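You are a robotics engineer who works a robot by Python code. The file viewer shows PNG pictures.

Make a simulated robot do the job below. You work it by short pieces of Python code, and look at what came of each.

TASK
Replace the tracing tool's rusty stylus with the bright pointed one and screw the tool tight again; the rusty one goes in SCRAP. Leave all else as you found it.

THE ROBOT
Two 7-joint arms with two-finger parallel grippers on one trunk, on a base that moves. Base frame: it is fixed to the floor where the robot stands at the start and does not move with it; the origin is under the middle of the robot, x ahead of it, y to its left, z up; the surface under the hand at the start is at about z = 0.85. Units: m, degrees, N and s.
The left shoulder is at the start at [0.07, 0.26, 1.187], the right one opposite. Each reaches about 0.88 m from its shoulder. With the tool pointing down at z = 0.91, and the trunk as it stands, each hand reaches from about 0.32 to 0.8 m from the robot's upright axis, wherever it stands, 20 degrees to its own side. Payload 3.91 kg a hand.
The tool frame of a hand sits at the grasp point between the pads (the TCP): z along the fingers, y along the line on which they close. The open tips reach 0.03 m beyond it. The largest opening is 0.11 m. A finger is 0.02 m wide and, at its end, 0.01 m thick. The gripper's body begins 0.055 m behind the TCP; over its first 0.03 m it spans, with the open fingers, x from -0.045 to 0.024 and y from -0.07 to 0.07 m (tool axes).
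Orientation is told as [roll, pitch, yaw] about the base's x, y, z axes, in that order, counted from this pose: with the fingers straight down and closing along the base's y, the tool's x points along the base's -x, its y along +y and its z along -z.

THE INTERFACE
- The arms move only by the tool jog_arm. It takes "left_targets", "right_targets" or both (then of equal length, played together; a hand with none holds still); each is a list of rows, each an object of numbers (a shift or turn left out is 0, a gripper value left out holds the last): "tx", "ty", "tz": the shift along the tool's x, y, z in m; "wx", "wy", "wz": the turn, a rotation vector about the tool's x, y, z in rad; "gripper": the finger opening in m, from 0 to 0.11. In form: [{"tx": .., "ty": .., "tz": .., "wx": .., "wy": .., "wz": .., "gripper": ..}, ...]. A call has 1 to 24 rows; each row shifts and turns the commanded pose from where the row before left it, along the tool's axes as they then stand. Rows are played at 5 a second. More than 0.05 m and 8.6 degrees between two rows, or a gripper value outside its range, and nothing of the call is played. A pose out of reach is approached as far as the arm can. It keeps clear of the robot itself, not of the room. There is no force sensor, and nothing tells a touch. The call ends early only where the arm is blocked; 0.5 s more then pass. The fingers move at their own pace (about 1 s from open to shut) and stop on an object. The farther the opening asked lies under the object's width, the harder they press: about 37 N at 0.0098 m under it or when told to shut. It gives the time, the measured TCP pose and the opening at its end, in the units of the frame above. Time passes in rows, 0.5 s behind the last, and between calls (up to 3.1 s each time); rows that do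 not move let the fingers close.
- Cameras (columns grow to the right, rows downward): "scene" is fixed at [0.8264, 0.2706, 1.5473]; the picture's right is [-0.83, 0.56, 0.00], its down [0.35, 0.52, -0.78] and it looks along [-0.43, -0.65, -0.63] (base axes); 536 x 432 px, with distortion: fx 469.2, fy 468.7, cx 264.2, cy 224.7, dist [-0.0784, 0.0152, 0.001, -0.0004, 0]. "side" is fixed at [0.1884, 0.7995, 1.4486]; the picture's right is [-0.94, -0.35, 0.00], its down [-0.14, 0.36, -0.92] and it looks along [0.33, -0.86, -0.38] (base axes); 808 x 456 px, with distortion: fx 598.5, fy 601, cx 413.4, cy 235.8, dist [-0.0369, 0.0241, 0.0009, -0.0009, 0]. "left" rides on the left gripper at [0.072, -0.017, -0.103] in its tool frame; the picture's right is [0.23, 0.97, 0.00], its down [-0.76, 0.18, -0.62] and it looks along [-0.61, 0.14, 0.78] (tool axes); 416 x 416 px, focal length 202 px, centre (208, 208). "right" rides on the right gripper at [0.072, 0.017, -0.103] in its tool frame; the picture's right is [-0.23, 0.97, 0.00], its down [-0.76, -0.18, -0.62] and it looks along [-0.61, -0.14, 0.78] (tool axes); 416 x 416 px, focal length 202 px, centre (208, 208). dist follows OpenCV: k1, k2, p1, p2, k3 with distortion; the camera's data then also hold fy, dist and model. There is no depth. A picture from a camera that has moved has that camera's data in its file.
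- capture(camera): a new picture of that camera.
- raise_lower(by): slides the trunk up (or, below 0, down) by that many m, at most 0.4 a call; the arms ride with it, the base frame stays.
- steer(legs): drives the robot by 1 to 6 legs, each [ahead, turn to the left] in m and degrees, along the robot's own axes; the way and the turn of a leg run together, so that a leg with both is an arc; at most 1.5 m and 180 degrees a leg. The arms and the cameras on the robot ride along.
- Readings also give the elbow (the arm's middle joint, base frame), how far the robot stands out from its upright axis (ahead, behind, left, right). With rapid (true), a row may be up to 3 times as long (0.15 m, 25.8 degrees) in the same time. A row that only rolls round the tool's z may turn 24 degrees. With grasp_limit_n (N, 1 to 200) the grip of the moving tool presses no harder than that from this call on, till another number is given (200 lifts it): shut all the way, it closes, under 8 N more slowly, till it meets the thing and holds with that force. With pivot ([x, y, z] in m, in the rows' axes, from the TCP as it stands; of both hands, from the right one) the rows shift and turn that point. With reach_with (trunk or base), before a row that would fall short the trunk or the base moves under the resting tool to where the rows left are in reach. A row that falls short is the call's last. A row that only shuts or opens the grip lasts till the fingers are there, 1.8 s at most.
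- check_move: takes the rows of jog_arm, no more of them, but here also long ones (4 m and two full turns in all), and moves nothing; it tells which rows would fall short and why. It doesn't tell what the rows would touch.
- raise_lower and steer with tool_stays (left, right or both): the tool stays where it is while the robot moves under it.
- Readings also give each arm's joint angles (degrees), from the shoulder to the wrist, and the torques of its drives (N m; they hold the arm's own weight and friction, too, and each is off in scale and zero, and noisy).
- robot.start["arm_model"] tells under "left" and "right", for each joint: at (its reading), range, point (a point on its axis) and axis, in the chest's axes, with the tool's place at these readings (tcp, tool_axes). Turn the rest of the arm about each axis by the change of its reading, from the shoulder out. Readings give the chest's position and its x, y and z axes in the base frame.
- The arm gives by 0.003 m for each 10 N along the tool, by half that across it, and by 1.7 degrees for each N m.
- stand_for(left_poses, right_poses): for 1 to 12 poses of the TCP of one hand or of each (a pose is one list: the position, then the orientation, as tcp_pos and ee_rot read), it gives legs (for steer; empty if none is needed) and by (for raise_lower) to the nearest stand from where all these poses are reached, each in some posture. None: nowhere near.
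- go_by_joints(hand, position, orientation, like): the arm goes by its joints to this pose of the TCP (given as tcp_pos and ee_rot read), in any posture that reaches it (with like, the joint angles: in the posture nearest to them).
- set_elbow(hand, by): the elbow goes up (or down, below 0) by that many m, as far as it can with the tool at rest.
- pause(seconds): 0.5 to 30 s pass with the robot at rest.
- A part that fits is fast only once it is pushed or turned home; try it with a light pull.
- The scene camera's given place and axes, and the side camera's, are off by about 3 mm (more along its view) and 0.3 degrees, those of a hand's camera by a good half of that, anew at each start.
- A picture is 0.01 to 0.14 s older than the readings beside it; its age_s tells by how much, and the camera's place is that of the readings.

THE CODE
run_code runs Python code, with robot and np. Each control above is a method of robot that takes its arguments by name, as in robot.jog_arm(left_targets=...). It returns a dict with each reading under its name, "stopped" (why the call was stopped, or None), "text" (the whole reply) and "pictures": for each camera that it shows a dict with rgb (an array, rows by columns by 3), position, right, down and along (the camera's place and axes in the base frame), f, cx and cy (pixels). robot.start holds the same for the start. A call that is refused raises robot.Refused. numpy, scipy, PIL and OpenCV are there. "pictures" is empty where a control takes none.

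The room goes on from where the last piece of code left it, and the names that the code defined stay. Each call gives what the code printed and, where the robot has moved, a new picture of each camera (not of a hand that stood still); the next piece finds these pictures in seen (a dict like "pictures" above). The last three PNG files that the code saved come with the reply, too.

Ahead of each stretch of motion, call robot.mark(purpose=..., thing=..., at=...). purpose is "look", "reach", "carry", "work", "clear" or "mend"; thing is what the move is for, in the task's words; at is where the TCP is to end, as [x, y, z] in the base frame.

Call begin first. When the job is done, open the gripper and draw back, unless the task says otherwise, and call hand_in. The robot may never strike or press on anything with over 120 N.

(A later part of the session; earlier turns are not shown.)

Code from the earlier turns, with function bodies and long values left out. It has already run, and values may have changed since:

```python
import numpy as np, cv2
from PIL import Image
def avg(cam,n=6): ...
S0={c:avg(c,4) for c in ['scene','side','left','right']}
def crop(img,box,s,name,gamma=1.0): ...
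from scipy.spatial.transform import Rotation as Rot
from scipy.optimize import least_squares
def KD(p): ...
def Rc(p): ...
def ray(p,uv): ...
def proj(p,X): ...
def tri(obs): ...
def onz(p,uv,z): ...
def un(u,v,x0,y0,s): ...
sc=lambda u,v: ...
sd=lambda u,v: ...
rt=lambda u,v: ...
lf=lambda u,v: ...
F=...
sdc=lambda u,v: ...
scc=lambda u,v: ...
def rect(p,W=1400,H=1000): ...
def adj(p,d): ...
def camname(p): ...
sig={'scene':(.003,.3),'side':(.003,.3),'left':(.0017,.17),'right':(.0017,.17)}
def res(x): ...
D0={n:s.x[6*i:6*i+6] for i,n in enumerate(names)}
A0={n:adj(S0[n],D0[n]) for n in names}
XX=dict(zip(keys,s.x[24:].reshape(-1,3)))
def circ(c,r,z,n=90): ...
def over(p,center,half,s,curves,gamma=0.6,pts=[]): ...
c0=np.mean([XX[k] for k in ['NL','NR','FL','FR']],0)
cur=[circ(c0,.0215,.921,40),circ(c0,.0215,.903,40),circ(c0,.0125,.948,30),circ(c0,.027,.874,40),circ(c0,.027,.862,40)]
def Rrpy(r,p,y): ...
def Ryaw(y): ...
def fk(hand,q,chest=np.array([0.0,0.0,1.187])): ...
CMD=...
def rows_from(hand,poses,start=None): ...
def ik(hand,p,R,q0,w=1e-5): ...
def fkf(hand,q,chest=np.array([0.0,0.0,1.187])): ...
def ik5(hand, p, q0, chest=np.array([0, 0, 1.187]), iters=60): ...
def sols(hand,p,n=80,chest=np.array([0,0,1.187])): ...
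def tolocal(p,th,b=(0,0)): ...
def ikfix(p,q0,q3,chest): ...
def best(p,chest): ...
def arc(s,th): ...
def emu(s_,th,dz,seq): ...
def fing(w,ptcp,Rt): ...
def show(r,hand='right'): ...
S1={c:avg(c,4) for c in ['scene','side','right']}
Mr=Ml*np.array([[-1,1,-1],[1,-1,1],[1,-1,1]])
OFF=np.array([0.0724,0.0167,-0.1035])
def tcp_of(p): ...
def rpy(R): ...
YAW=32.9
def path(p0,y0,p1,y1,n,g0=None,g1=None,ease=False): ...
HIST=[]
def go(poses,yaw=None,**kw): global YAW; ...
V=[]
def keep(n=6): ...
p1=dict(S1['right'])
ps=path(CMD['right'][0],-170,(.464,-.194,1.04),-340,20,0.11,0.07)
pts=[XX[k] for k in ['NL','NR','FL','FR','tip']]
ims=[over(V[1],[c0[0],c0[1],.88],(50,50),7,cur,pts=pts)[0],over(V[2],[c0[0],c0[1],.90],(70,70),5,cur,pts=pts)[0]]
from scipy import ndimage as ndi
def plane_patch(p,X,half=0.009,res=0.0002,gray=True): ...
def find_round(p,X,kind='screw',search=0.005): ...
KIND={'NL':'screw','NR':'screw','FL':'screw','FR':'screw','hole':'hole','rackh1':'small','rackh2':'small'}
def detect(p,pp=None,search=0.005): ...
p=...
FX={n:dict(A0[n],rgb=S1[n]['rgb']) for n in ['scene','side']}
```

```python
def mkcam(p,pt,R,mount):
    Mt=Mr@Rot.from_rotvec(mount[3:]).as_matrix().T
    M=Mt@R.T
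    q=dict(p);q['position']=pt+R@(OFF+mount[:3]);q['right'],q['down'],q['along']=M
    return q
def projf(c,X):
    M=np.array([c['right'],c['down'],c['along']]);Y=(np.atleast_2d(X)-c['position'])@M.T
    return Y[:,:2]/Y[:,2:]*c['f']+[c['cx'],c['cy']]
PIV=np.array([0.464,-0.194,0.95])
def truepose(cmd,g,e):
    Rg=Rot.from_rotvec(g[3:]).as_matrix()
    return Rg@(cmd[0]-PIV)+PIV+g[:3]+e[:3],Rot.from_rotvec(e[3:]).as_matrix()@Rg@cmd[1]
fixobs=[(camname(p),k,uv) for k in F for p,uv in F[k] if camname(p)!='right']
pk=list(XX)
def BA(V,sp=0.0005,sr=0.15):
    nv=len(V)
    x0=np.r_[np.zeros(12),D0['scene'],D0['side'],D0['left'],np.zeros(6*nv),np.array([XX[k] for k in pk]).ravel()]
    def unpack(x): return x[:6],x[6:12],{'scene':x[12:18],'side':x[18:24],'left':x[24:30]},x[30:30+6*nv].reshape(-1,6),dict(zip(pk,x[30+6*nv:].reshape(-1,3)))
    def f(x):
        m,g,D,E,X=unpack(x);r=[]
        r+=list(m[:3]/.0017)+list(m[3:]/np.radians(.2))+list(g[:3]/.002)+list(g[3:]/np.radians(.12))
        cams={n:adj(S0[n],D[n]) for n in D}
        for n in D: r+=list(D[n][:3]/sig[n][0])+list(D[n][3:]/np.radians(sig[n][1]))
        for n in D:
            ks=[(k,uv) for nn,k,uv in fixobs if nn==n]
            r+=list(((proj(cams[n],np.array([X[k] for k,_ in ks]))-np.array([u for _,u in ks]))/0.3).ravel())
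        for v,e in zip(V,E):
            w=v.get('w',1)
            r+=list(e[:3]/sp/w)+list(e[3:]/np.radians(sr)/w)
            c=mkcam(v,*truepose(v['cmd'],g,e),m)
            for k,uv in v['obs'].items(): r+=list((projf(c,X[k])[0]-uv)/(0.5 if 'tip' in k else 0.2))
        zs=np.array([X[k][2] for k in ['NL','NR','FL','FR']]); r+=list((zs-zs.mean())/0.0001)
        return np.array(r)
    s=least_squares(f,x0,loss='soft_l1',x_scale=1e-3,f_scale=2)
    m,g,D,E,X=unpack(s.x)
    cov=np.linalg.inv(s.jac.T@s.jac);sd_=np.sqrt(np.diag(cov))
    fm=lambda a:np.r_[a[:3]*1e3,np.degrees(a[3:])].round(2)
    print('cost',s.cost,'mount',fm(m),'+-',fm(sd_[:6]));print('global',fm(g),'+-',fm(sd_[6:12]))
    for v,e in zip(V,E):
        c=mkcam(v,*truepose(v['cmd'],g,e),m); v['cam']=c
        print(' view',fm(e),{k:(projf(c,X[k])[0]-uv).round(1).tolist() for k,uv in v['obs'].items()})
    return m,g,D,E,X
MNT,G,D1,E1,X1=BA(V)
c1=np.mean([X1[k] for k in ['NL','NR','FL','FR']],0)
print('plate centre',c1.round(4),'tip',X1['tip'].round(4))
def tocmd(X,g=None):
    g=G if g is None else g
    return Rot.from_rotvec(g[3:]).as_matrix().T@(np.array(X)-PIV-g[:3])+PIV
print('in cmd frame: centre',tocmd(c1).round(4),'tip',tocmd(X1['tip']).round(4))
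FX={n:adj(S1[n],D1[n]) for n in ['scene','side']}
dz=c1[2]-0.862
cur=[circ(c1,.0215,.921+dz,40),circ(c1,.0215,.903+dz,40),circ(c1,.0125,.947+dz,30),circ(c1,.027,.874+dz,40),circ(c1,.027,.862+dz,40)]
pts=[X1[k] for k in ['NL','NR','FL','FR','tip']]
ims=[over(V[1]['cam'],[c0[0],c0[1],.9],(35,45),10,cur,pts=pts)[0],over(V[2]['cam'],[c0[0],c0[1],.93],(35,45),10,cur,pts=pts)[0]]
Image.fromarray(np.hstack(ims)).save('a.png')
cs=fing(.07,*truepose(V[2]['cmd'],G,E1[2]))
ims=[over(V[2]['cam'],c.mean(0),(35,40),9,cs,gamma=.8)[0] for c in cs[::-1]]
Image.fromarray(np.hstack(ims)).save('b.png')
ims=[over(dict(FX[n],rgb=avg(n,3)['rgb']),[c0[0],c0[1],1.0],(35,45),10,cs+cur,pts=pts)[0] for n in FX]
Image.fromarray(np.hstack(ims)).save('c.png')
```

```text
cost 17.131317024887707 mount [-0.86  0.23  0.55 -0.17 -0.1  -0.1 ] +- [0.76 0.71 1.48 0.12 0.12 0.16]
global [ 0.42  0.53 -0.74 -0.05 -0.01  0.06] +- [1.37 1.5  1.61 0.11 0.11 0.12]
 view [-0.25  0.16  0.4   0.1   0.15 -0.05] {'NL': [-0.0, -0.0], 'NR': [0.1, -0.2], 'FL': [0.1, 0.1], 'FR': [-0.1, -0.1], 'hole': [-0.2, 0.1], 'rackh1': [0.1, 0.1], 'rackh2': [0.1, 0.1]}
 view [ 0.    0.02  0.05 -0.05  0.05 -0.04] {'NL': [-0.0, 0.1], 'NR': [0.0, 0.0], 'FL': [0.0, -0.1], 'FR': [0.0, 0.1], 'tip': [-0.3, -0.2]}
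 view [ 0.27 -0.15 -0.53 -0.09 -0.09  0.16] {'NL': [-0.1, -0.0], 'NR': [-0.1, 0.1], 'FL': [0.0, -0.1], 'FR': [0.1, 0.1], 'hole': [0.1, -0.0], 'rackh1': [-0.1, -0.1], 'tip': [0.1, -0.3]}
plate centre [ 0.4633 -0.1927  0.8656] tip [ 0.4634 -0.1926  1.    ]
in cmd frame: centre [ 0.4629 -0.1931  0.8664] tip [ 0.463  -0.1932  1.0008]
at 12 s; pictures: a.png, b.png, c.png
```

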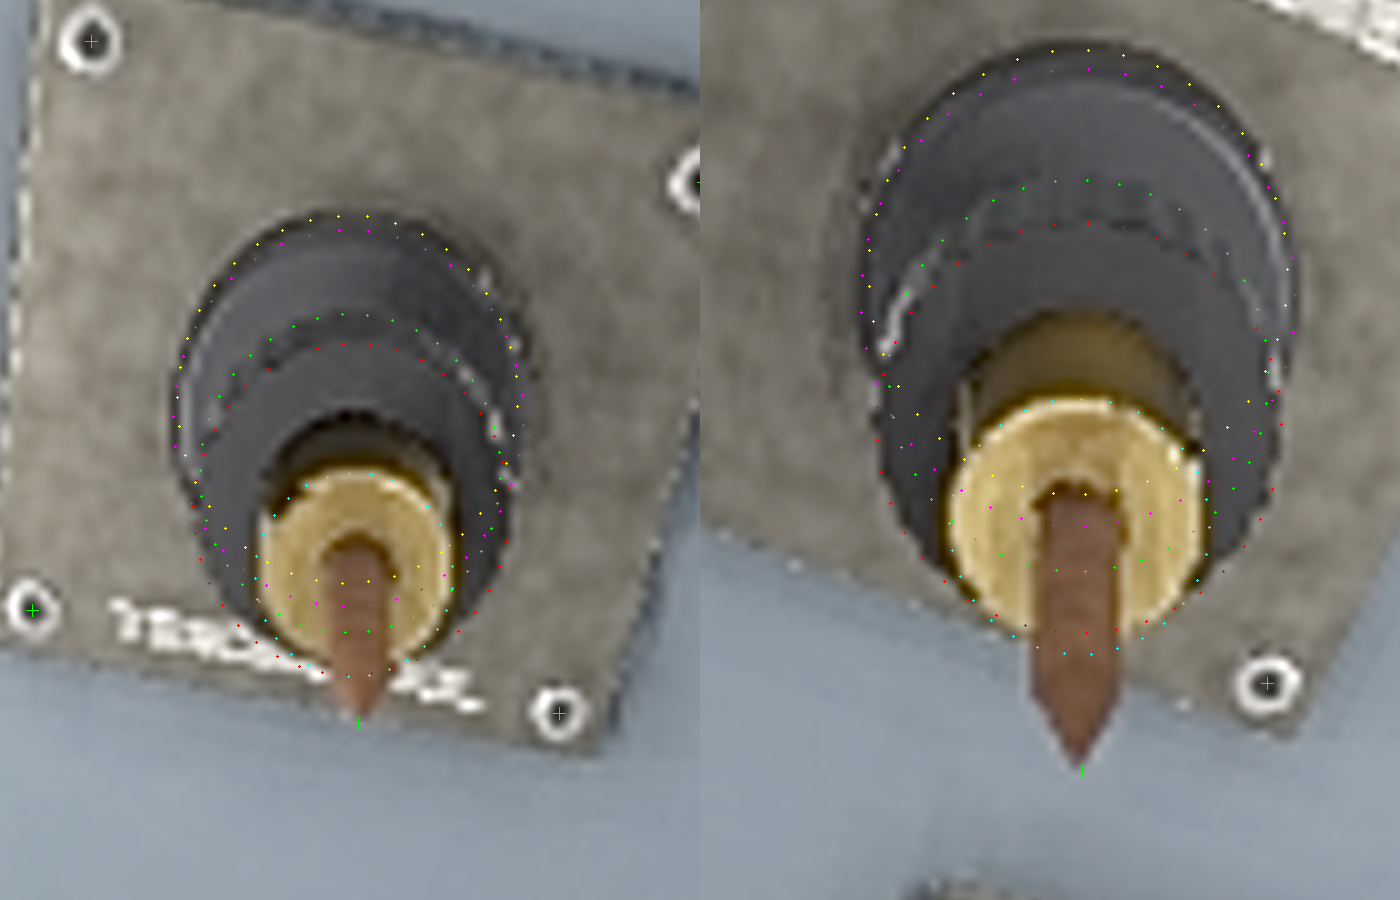

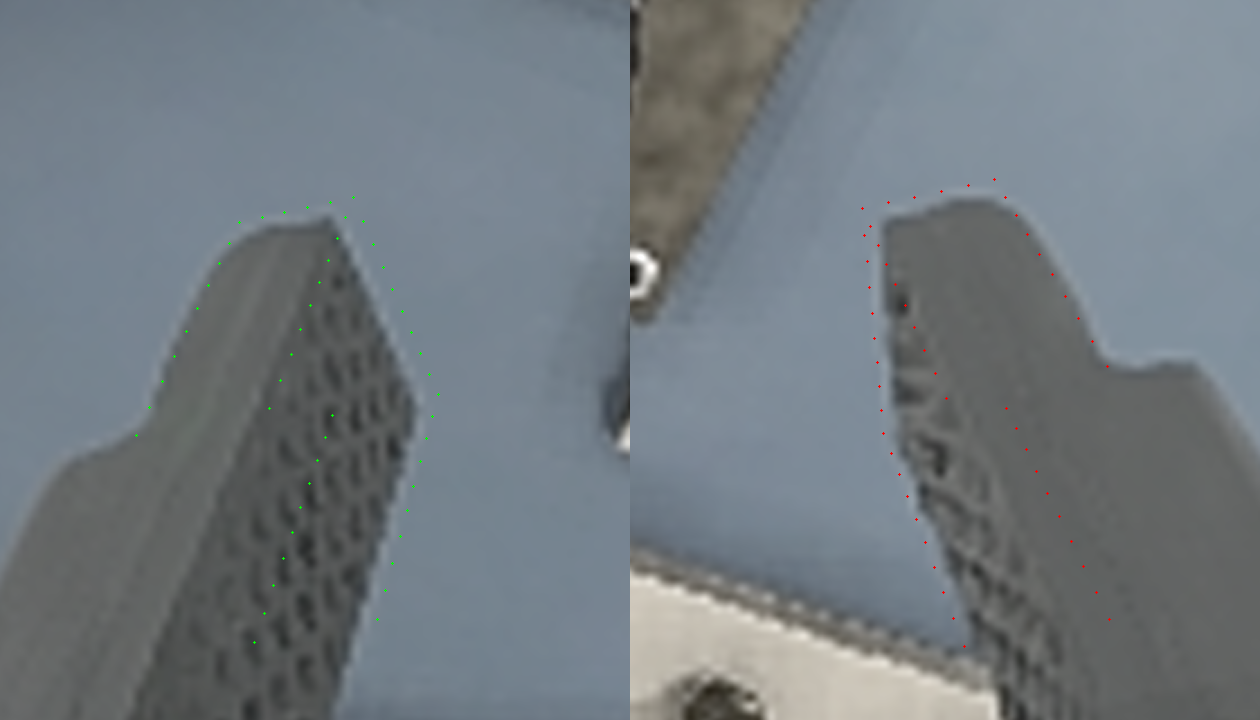

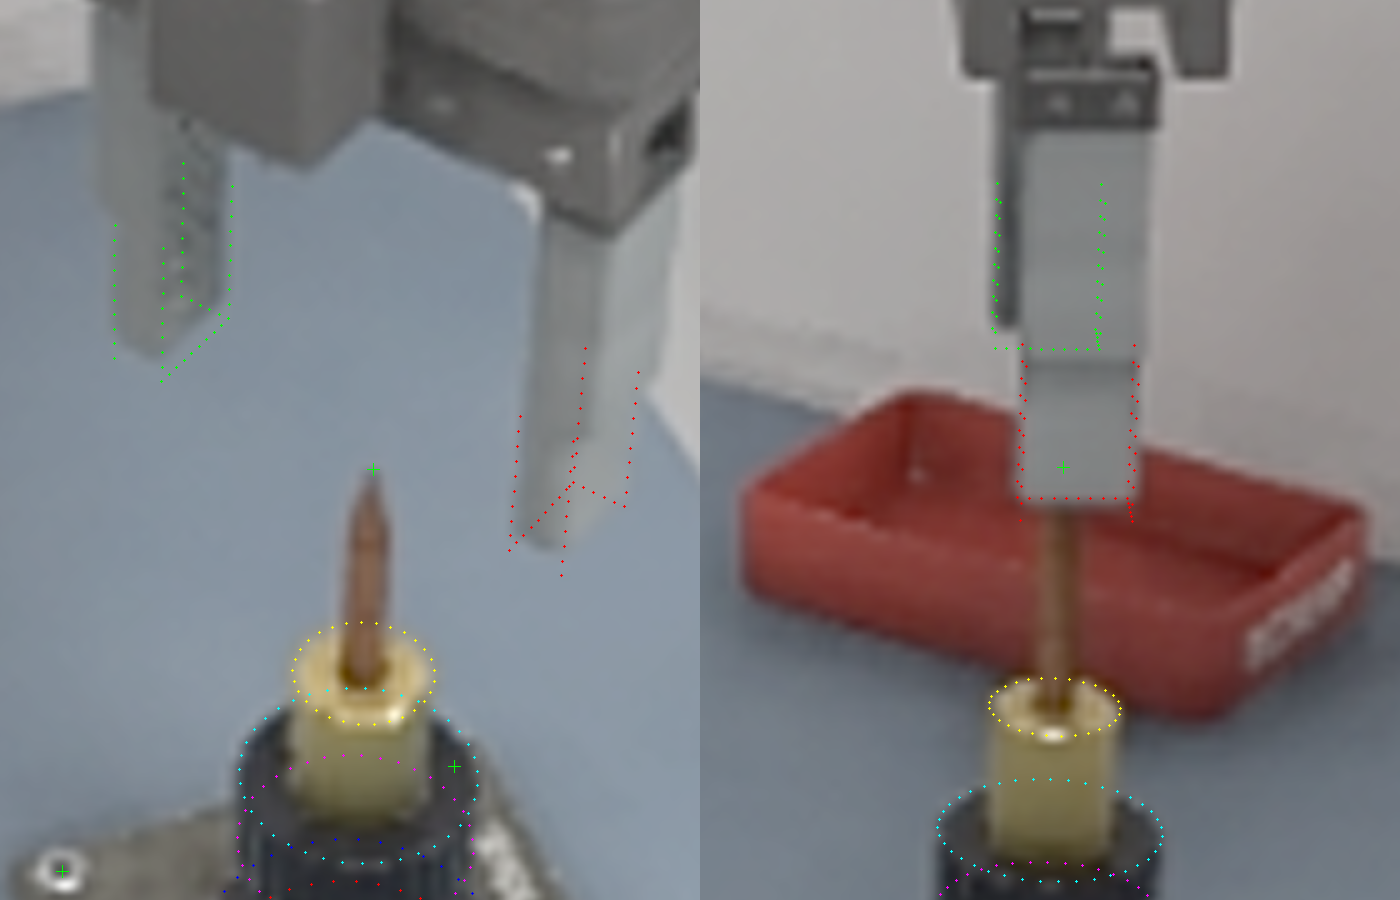

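```python
cs7=fing(.07,*truepose(V[2]['cmd'],G,E1[2]))
o7=[over(V[2]['cam'],c.mean(0),(35,40),9,[])[1] for c in cs7[::-1]]
cs11=fing(.11,np.array([0.441,-0.4178,1.2673]),Rrpy(0,0,0))
o11=[over(S0['right'],c.mean(0),(40,45),9,[])[1] for c in cs11[::-1]]
# (width, sx, sy, uv)
FO=[(.0701,1,-1,un(331,217,*o7[0])),(.0701,-1,-1,un(417,400,*o7[0])),(.0701,1,1,un(884-630,218,*o7[1])),
    (.1097,1,-1,un(377,266,*o11[0])),(.1097,-1,-1,un(477,450,*o11[0])),(.1097,1,1,un(1008-720,262,*o11[1])),(.1097,-1,1,un(1014-720,505,*o11[1]))]
oside=over(FX['side'],[c0[0],c0[1],1.0],(35,45),10,[])[1]; oscene=over(FX['scene'],[c0[0],c0[1],1.0],(35,45),10,[])[1]
FS=[('side',2,.0701,-1,-1,un(997-700,330,*oside)),('scene',2,.0701,-1,-1,un(162,360,*oscene)),('scene',2,.0701,1,-1,un(221,305,*oscene))]
def BA(V,sp=0.0005,sr=0.15):
    nv=len(V)
    x0=np.r_[np.zeros(12),D0['scene'],D0['side'],D0['left'],np.zeros(6*nv),np.array([XX[k] for k in pk]).ravel(),np.zeros(3)]
    def unpack(x): return x[:6],x[6:12],{'scene':x[12:18],'side':x[18:24],'left':x[24:30]},x[30:30+6*nv].reshape(-1,6),dict(zip(pk,x[30+6*nv:-3].reshape(-1,3))),x[-3:]
    def corner(w,sx,sy,fg): return np.array([sx*(.01+fg[0]),sy*(w/2+fg[1]),.03+fg[2]])
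    def f(x,verb=False):
        m,g,D,E,X,fg=unpack(x);r=[]
        r+=list(m[:3]/.002)+list(m[3:]/np.radians(.2))+list(g[:3]/.0015)+list(g[3:]/np.radians(.12))+list(fg/[.001,.001,.0005])
        cams={n:adj(S0[n],D[n]) for n in D}
        for n in D: r+=list(D[n][:3]/sig[n][0])+list(D[n][3:]/np.radians(sig[n][1]))
        for n in D:
            ks=[(k,uv) for nn,k,uv in fixobs if nn==n]
            r+=list(((proj(cams[n],np.array([X[k] for k,_ in ks]))-np.array([u for _,u in ks]))/0.3).ravel())
        for v,e in zip(V,E):
            w=v.get('w',1)
            r+=list(e[:3]/sp/w)+list(e[3:]/np.radians(sr)/w)
            c=mkcam(v,*truepose(v['cmd'],g,e),m)
            for k,uv in v['obs'].items(): r+=list((projf(c,X[k])[0]-uv)/(0.5 if 'tip' in k else 0.2))
        c=mkcam(V[0],np.zeros(3),np.eye(3),m)
        for w,sx,sy,uv in FO:
            d=projf(c,corner(w,sx,sy,fg))[0]-uv; r+=list(d/0.4)
            if verb: print('  finger',d.round(1))
        for n,i,w,sx,sy,uv in FS:
            pt,R=truepose(V[i]['cmd'],g,E[i]); d=proj(cams[n],pt+R@corner(w,sx,sy,fg))[0]-uv; r+=list(d/0.35)
            if verb: print('  finger',n,d.round(1))
        zs=np.array([X[k][2] for k in ['NL','NR','FL','FR']]); r+=list((zs-zs.mean())/0.0001)
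        return np.array(r)
    s=least_squares(f,x0,loss='soft_l1',x_scale=1e-3,f_scale=2);f(s.x,True)
    m,g,D,E,X,fg=unpack(s.x)
    cov=np.linalg.inv(s.jac.T@s.jac);sd_=np.sqrt(np.diag(cov))
    fm=lambda a:np.r_[a[:3]*1e3,np.degrees(a[3:])].round(2)
    print('cost',s.cost,'mount',fm(m),'+-',fm(sd_[:6]));print('global',fm(g),'+-',fm(sd_[6:12]),'finger',(fg*1e3).round(2))
    for v,e in zip(V,E):
        c=mkcam(v,*truepose(v['cmd'],g,e),m); v['cam']=c
        print(' view',fm(e),{k:(projf(c,X[k])[0]-uv).round(1).tolist() for k,uv in v['obs'].items()})
    return m,g,D,E,X
MNT,G,D1,E1,X1=BA(V)
c1=np.mean([X1[k] for k in ['NL','NR','FL','FR']],0)
print('plate centre',c1.round(4),'tip',X1['tip'].round(4))
print('in cmd frame: centre',tocmd(c1).round(4),'tip',tocmd(X1['tip']).round(4))
pt,R=truepose(V[2]['cmd'],G,E1[2]);print('tcp now',pt,'rel tip',X1['tip']-pt,'rel plate',c1-pt)
```

```text
finger [ 0.1 -0.1]
  finger [0.1 1. ]
  finger [0.  0.3]
  finger [-0.1 -0.1]
  finger [-0.   0.1]
  finger [0.3 0. ]
  finger [-0.6 -1.5]
  finger side [0.1 0.1]
  finger scene [-0.4  0.3]
  finger scene [ 0.3 -0.2]
cost 29.356419887041216 mount [-1.16  0.21  2.96 -0.13 -0.04 -0.21] +- [0.52 0.38 0.78 0.11 0.11 0.13]
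global [ 0.37  0.22  0.42 -0.04 -0.02  0.03] +- [1.17 1.24 1.21 0.11 0.11 0.11] finger [-0.29  1.17 -0.2 ]
 view [-0.25  0.22  0.47  0.14  0.15 -0.06] {'NL': [0.0, -0.0], 'NR': [0.1, -0.2], 'FL': [0.1, 0.1], 'FR': [-0.1, -0.1], 'hole': [-0.2, 0.1], 'rackh1': [0.1, 0.1], 'rackh2': [0.1, 0.2]}
 view [ 0.12  0.01  0.04 -0.08  0.02 -0.05] {'NL': [-0.0, 0.1], 'NR': [0.0, 0.0], 'FL': [0.0, -0.1], 'FR': [0.0, 0.0], 'tip': [-0.4, -0.3]}
 view [ 0.16 -0.2  -0.46 -0.09 -0.08  0.14] {'NL': [-0.1, -0.0], 'NR': [-0.0, 0.1], 'FL': [0.0, -0.1], 'FR': [0.1, 0.1], 'hole': [0.1, -0.0], 'rackh1': [-0.1, -0.1], 'tip': [0.1, -0.4]}
plate centre [ 0.4633 -0.193   0.8638] tip [ 0.4635 -0.1929  0.9986]
in cmd frame: centre [ 0.463  -0.1932  0.8633] tip [ 0.4631 -0.1931  0.9981]
tcp now [ 0.46450513 -0.19390807  1.03995835] rel tip [-0.00103844  0.00102752 -0.04139096] rel plate [-0.00115719  0.00090231 -0.17618875]
at 12 s; pictures: none, as the robot has not moved
```

```python
AX=np.array([0.4629,-0.1931])
ZN=0.9447
robot.mark(purpose='reach',thing="the tracing tool's ring nut",at=[*AX,ZN])
p0=CMD['right'][0]
ps=[(np.r_[AX,z],Ryaw(-342),g) for z,g in [(1.025,.068),(1.0,.065),(.975,.062),(.957,.058),(.948,.055),(ZN,.053),(ZN,.053)]]+[(np.r_[AX,ZN],Ryaw(-342),0.0)]
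r=go(ps,-342)
p=keep()
def camnow(p=None): 
    p=p or V[-1]; return mkcam(p,*truepose(p['cmd'],G,np.zeros(6)),MNT)
XX=dict(X1); FX={n:adj(S1[n],D1[n]) for n in ['scene','side']}
dz=c1[2]-0.862
def model(zn=0,c=None):
    c=c1 if c is None else c
    return [circ(c,.0215,.9205+dz+zn,40),circ(c,.0215,.903+dz+zn,40),circ(c,.0125,.947+dz,30),circ(c,.027,.874+dz,40)]
def fx(n,k=3): return dict(FX[n],rgb=avg(n,k)['rgb'])
def look(cur=[],z=.94,half=(32,45),s=10,pts=[],c=None,hand=True,hz=None):
    c=c1 if c is None else c
    Image.fromarray(np.hstack([over(fx(n),[c[0],c[1],z],half,s,cur,pts=pts)[0] for n in ['scene','side']])).save('a.png')
    if hand: Image.fromarray(over(camnow(),[c[0],c[1],hz or z-.01],(100,85),6,cur,pts=pts,gamma=.7)[0]).save('b.png')
look(model(),pts=[XX[k] for k in ['NL','NR','tip']])
```

```text
stopped None t 15.1
  right_tcp_pos [0.4652, -0.192, 0.9443]
  right_ee_rot [0.1, 0.0, 18.2]
  right_width 0.0432
  right_joint angles [123.9, -0.7, 128.4, 131.0, 41.1, 5.0, 164.1]
  right_joint torques [17.0, -0.79, -3.62, -0.93, 0.35, -0.18, -0.07]
  right_elbow [0.4059, -0.045, 1.3816]
  base [-0.0799, -0.0232, 32.9] chest [-0.078, -0.0222, 1.1878]
  cmd [ 0.4629 -0.1931  0.9447] [ 0.  0. 18.] meas-cmd mm [ 2.3  1.1 -0.4]
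   ["right joints allow a turn about the tool's z of: [0.0, -330.0]"]
at 15 s; pictures: scene, right, side, a.png, b.png
```

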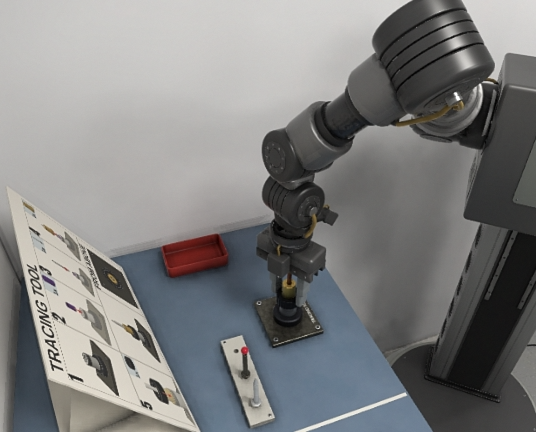

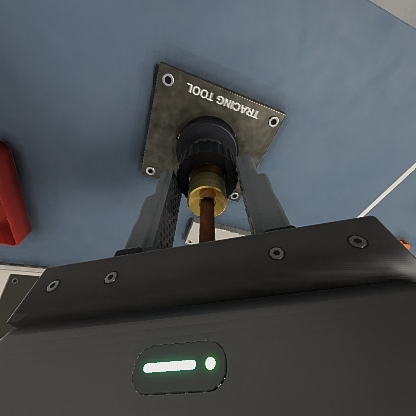

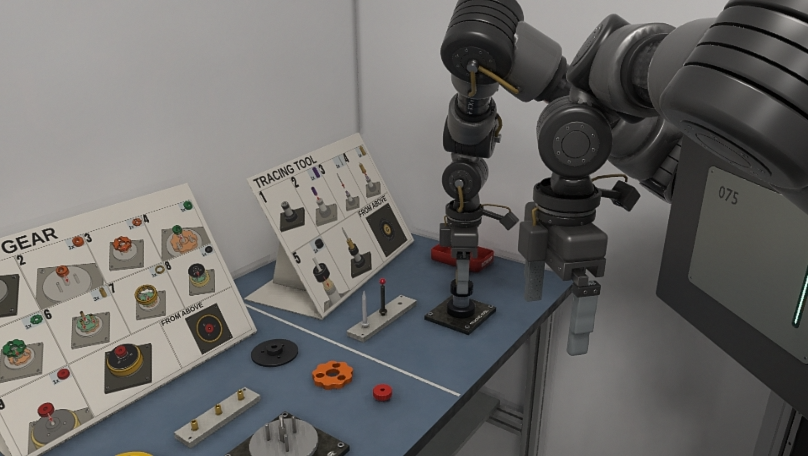

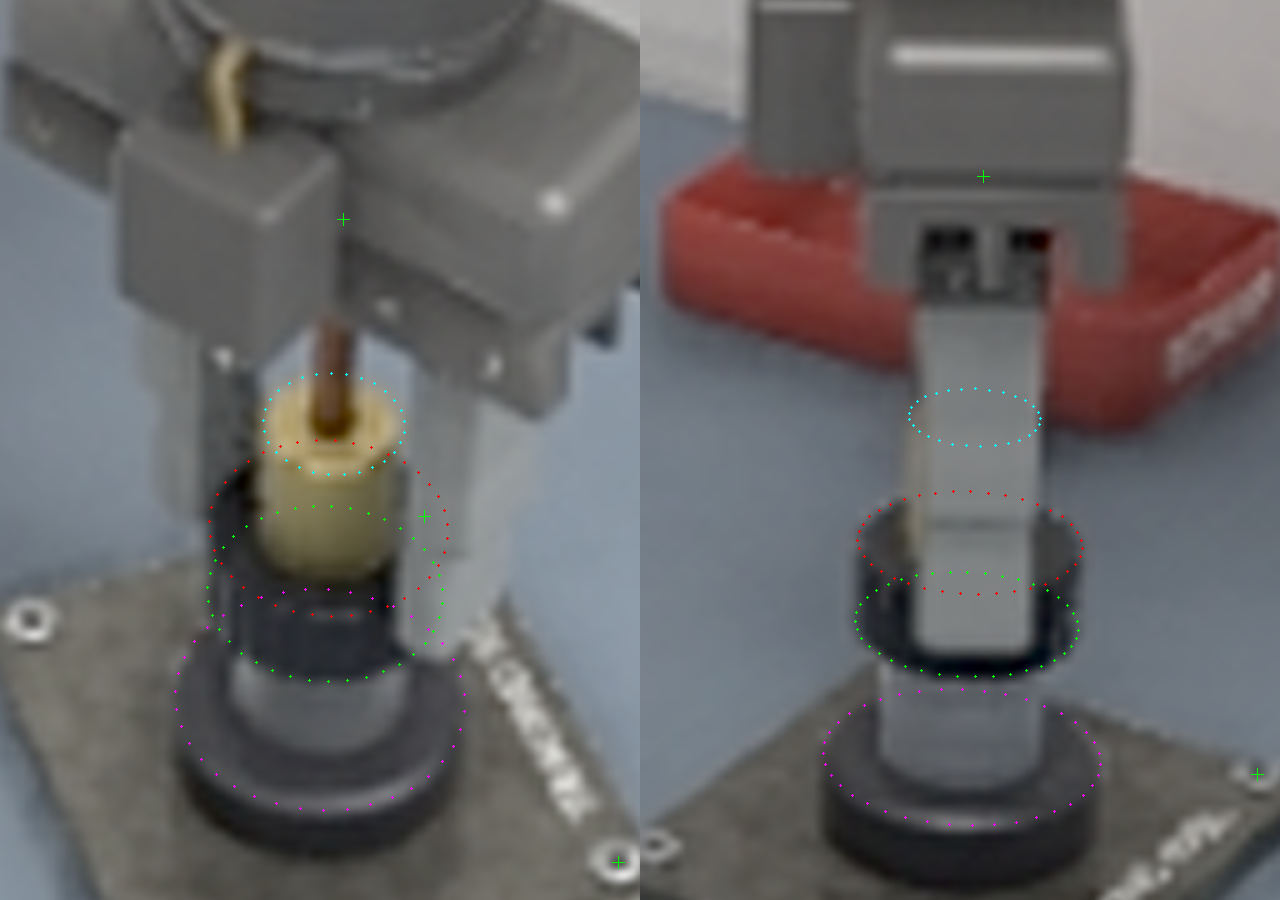

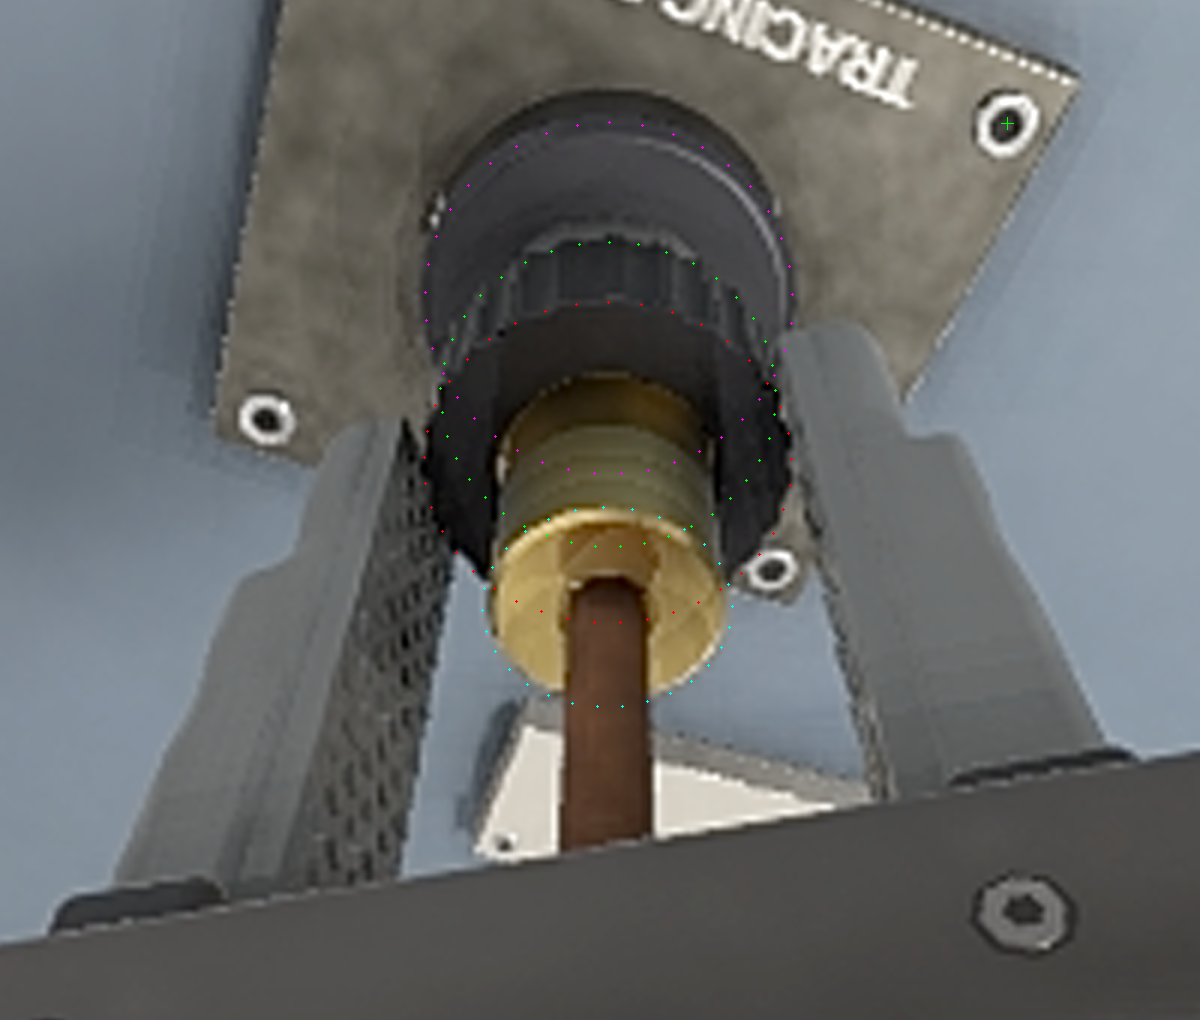

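```python
robot.mark(purpose='work',thing="the tracing tool's ring nut",at=[*AX,ZN+0.002])
def turn(dyaw,dzs,steps,xy=None):
    p0=CMD['right'][0].copy(); cum=np.cumsum(steps)/np.sum(steps)
    return [(p0+[0,0,dzs*f],Ryaw(YAW+dyaw*f),None) for f in cum]
steps=[5,8,12,15,16,16,16,16,10,6]
try:
    r=go(turn(120,0.0007,steps),YAW+120)
except robot.Refused as e:
    print('refused',e)
    r=go(turn(120,0.0,steps),YAW+120)
p=keep()
look(model(),pts=[XX[k] for k in ['NL','NR','FL','FR','tip']])
```

```text
stopped None t 17.6
  right_tcp_pos [0.4653, -0.192, 0.9448]
  right_ee_rot [0.0, 0.0, 138.2]
  right_width 0.0432
  right_joint angles [123.7, -1.1, 127.9, 131.3, 41.6, 4.8, 44.2]
  right_joint torques [17.06, -2.58, -3.14, -0.5, 0.61, -0.11, -0.08]
  right_elbow [0.4072, -0.0413, 1.3801]
  base [-0.0799, -0.0232, 32.9] chest [-0.0775, -0.0225, 1.1878]
  cmd [ 0.4629 -0.1931  0.9454] [  0.   0. 138.] meas-cmd mm [ 2.4  1.1 -0.6]
   ["right joints allow a turn about the tool's z of: [120.0, -210.0]"]
at 18 s; pictures: scene, right, side, a.png, b.png
```

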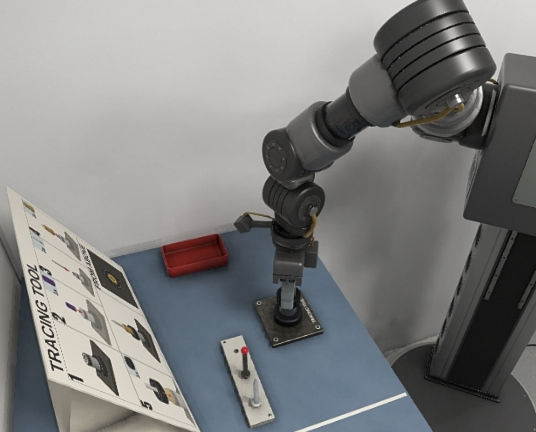

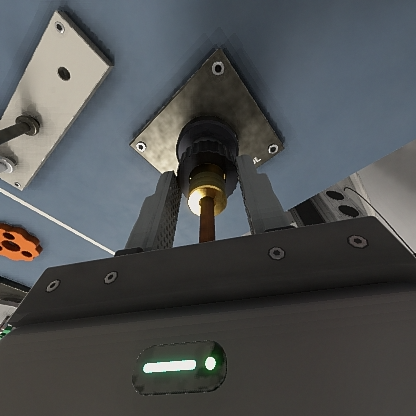

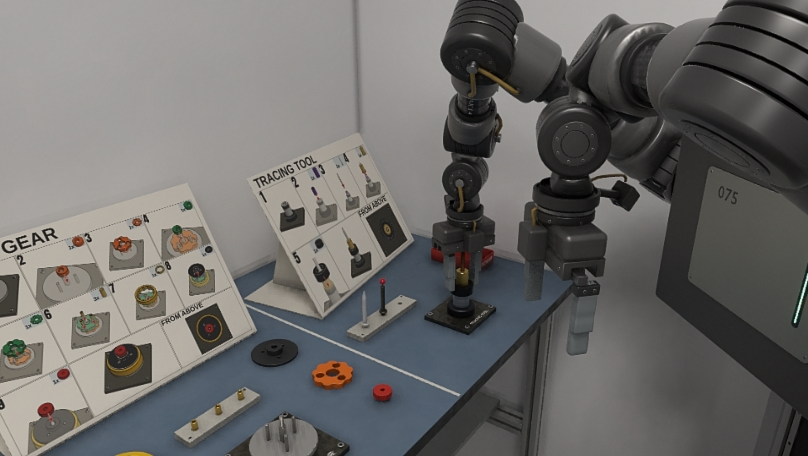

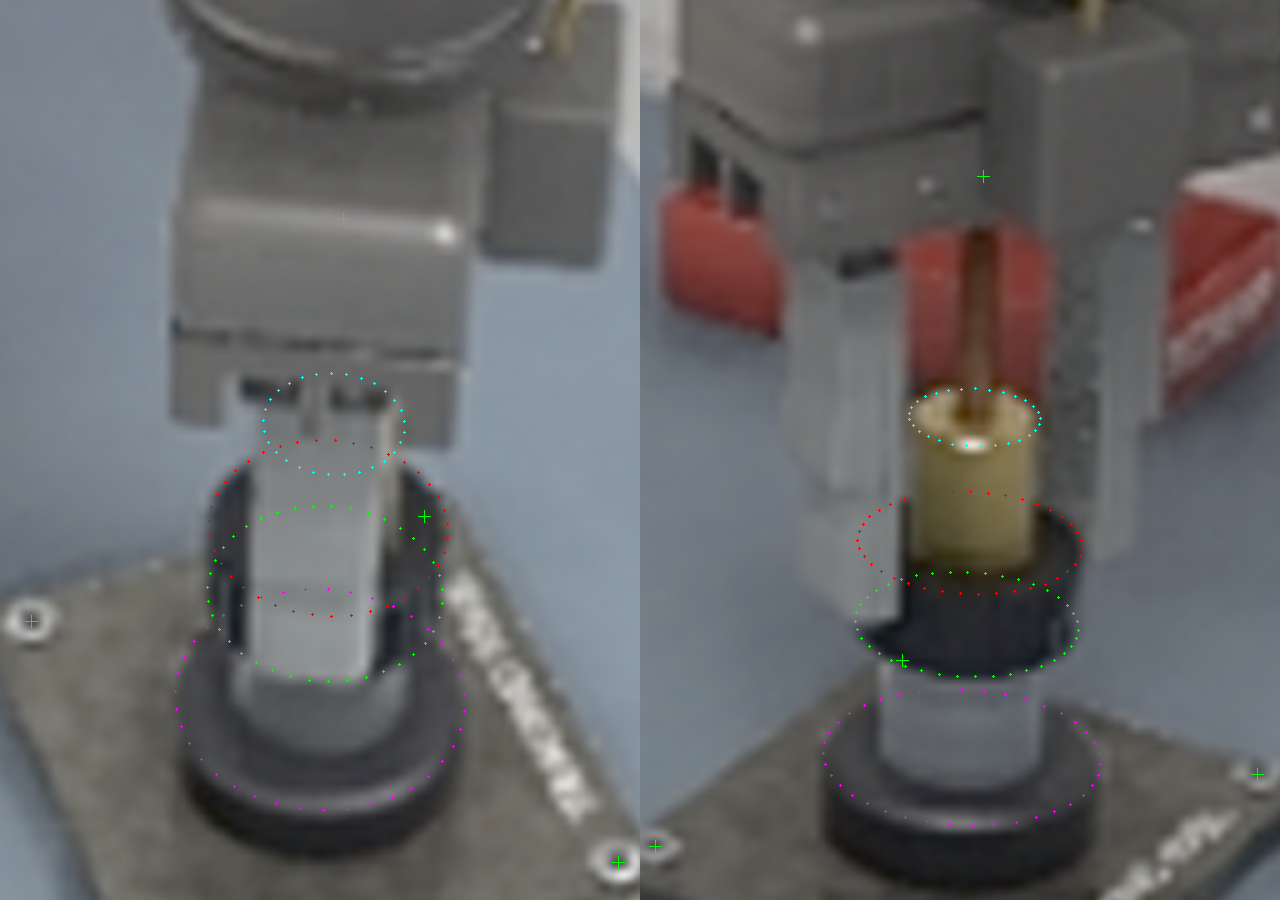

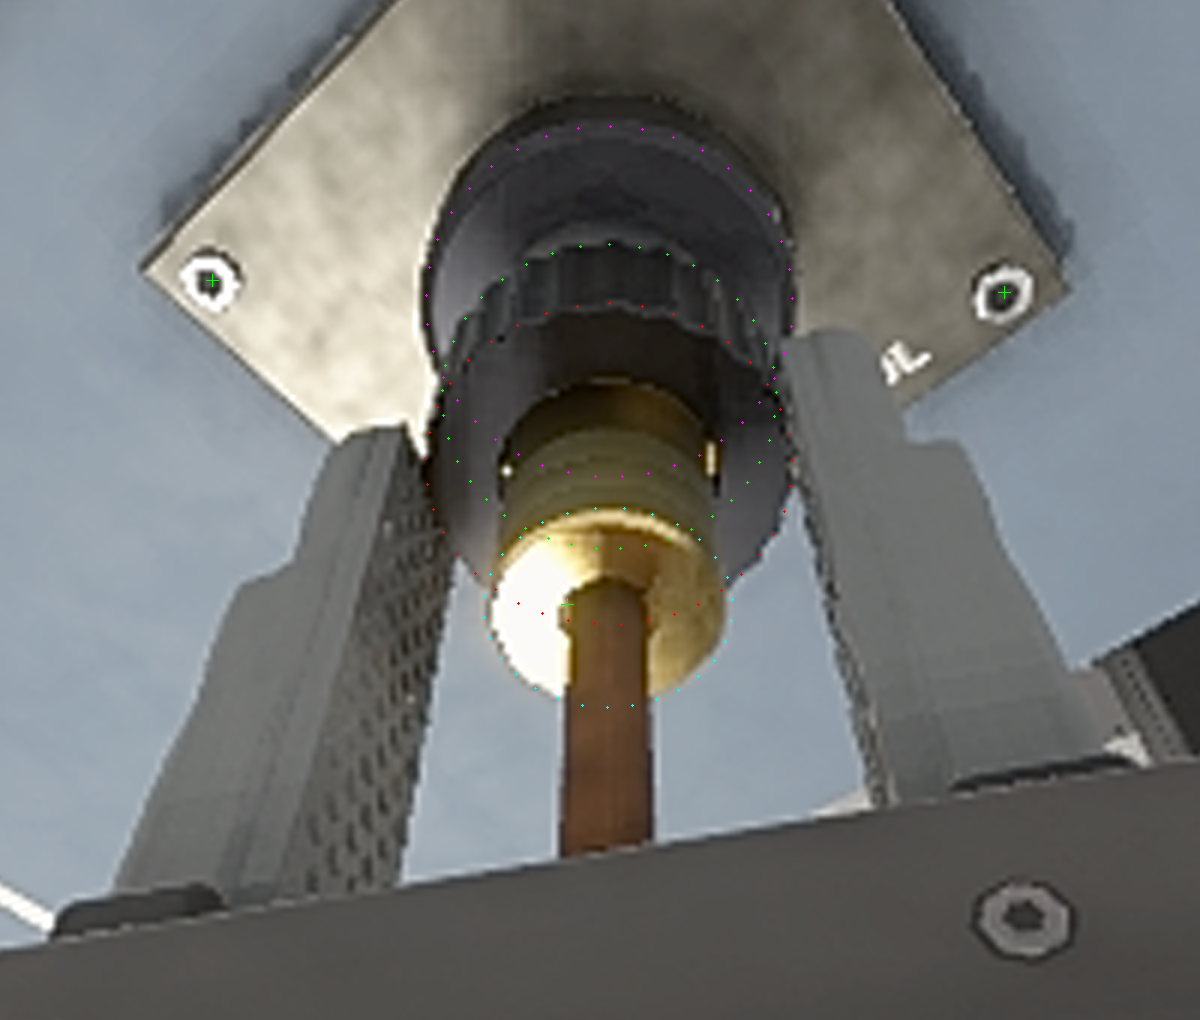

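```python
def prof(p,c,rad,zs,azs=(-15,-8,0,8,15)):
    a0=np.arctan2(p['position'][1]-c[1],p['position'][0]-c[0]); out=[]
    for a in azs:
        a=a0+np.radians(a)
        W=np.c_[np.full(len(zs),c[0]+rad*np.cos(a)),np.full(len(zs),c[1]+rad*np.sin(a)),zs]
        uv=proj(p,W).astype(np.float32)
        out.append(cv2.remap(p['rgb'].astype(np.float32),uv[:,0][None],uv[:,1][None],cv2.INTER_LINEAR)[0])
    return np.mean(out,0)
def nutbottom(p,z0=0.904):
    zs=np.arange(z0-.006,z0+.010,0.0002); g=prof(p,c1,.0215,zs).mean(1)
    lo_,hi_=g[-8:].mean(),g[:8].mean(); f=np.clip((g-lo_)/(hi_-lo_),0,1)
    return zs[0]+f.sum()*0.0002,lo_,hi_
print(nutbottom(FX['side']),nutbottom(fx('side',6)))
print(nutbottom(FX['scene']))
def pose_vis(p,X=None):
    X=X or XX
    c=camnow(p); q=dict(p); detect(p,c,0.003)
    def f(e):
        cc=mkcam(p,*truepose(p['cmd'],G,e),MNT)
        r=[(projf(cc,X[k])[0]-uv)/0.2 for k,uv in p['obs'].items()]
        return np.r_[np.ravel(r),e[:3]/.002,e[3:]/np.radians(.15)]
    s=least_squares(f,np.zeros(6),x_scale=1e-3,loss='soft_l1',f_scale=2)
    p['cam']=mkcam(p,*truepose(p['cmd'],G,s.x),MNT); p['e']=s.x
    print(' visual pose err',(s.x[:3]*1e3).round(2),np.degrees(s.x[3:]).round(2),'cost',round(s.cost,1))
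    return s.x
for p in V[2:]: pose_vis(p)
```

```text
(np.float64(0.9036016985327006), np.float32(11.995157), np.float32(50.376785)) (np.float64(0.9039782681055367), np.float32(11.47981), np.float32(51.46134))
(np.float64(0.9043329651020467), np.float32(15.031315), np.float32(42.516884))
NL 0.8 [-0.2  0.8]; NR 0.81 [-0.6  0.6]; FL 0.89 [0.  0.4]; FR 0.86 [-0.6  0.2]; hole 0.92 [-0.1  0.1]; rackh1 0.96 [-0.   0.3]; rackh2 0.54 [-0.8 -0.3]; 
 visual pose err [ 0.49 -0.37 -0.68] [-0.03 -0.01  0.15] cost 1.1
NL 0.78 [0.4 0.2]; NR 0.81 [-0.   0.1]; FL 0.85 [ 0.4 -0.1]; FR 0.87 [ 0.  -0.4]; hole 0.4 [1.4 1.4]; rackh1 0.91 [ 0.9 -0.2]; rackh2 0.35 [1.8 1.8]; 
 visual pose err [ 0.04  0.08 -0.45] [-0.02  0.06  0.13] cost 1.6
NL 0.12 [3. 3.]; NR 0.79 [-0.3  0.5]; FL 0.69 [0.2 0.9]; FR 0.81 [-0.1  0.2]; hole 0.85 [-0.1  0.4]; rackh1 0.86 [-0.   0.9]; rackh2 0.79 [1.  2.5]; 
 visual pose err [ 0.27  0.26 -0.4 ] [-0.46  0.04  0.  ] cost 12.0
at 18 s; pictures: none, as the robot has not moved
```

```python
steps=[7,13,17,18,18,18,18,18,18,18,18,15,10,4]
print(sum(steps))
r=go(turn(210,0.0028,steps),YAW+210)
p=keep();pose_vis(p)
print(nutbottom(fx('side',6),0.905),nutbottom(fx('scene',6),0.905))
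look(model(),pts=[XX[k] for k in ['NL','NR','FL','FR','tip']])
```

```text
210
stopped None t 20.6
  right_tcp_pos [0.4649, -0.1925, 0.945]
  right_ee_rot [0.0, 0.1, -12.1]
  right_width 0.0432
  right_joint angles [123.4, -1.5, 127.1, 131.0, 42.7, 5.5, -165.4]
  right_joint torques [19.36, -2.03, -4.0, -2.38, 0.62, -0.59, -0.04]
  right_elbow [0.4025, -0.0395, 1.3778]
  base [-0.0799, -0.0233, 32.9] chest [-0.0789, -0.0233, 1.1873]
  cmd [ 0.4629 -0.1931  0.9482] [  0.   0. -12.] meas-cmd mm [ 2.   0.6 -3.2]
   ["right joints allow a turn about the tool's z of: [330.0, 0.0]"]
NL 0.75 [ 0.3 -0.1]; NR 0.85 [ 0.5 -1.4]; FL 0.31 [ 1.4 -3. ]; FR 0.18 [-3.   0.4]; hole 0.33 [-3.  3.]; rackh1 0.4 [2.2 1.7]; rackh2 0.77 [3. 3.]; 
 visual pose err [ 0.1   0.27 -2.87] [-0.09  0.1  -0.34] cost 4.0
(np.float64(0.9053011846505106), np.float32(28.735767), np.float32(50.059685)) (np.float64(0.913155256561935), np.float32(44.07579), np.float32(42.99302))
at 21 s; pictures: scene, right, side, a.png, b.png
```

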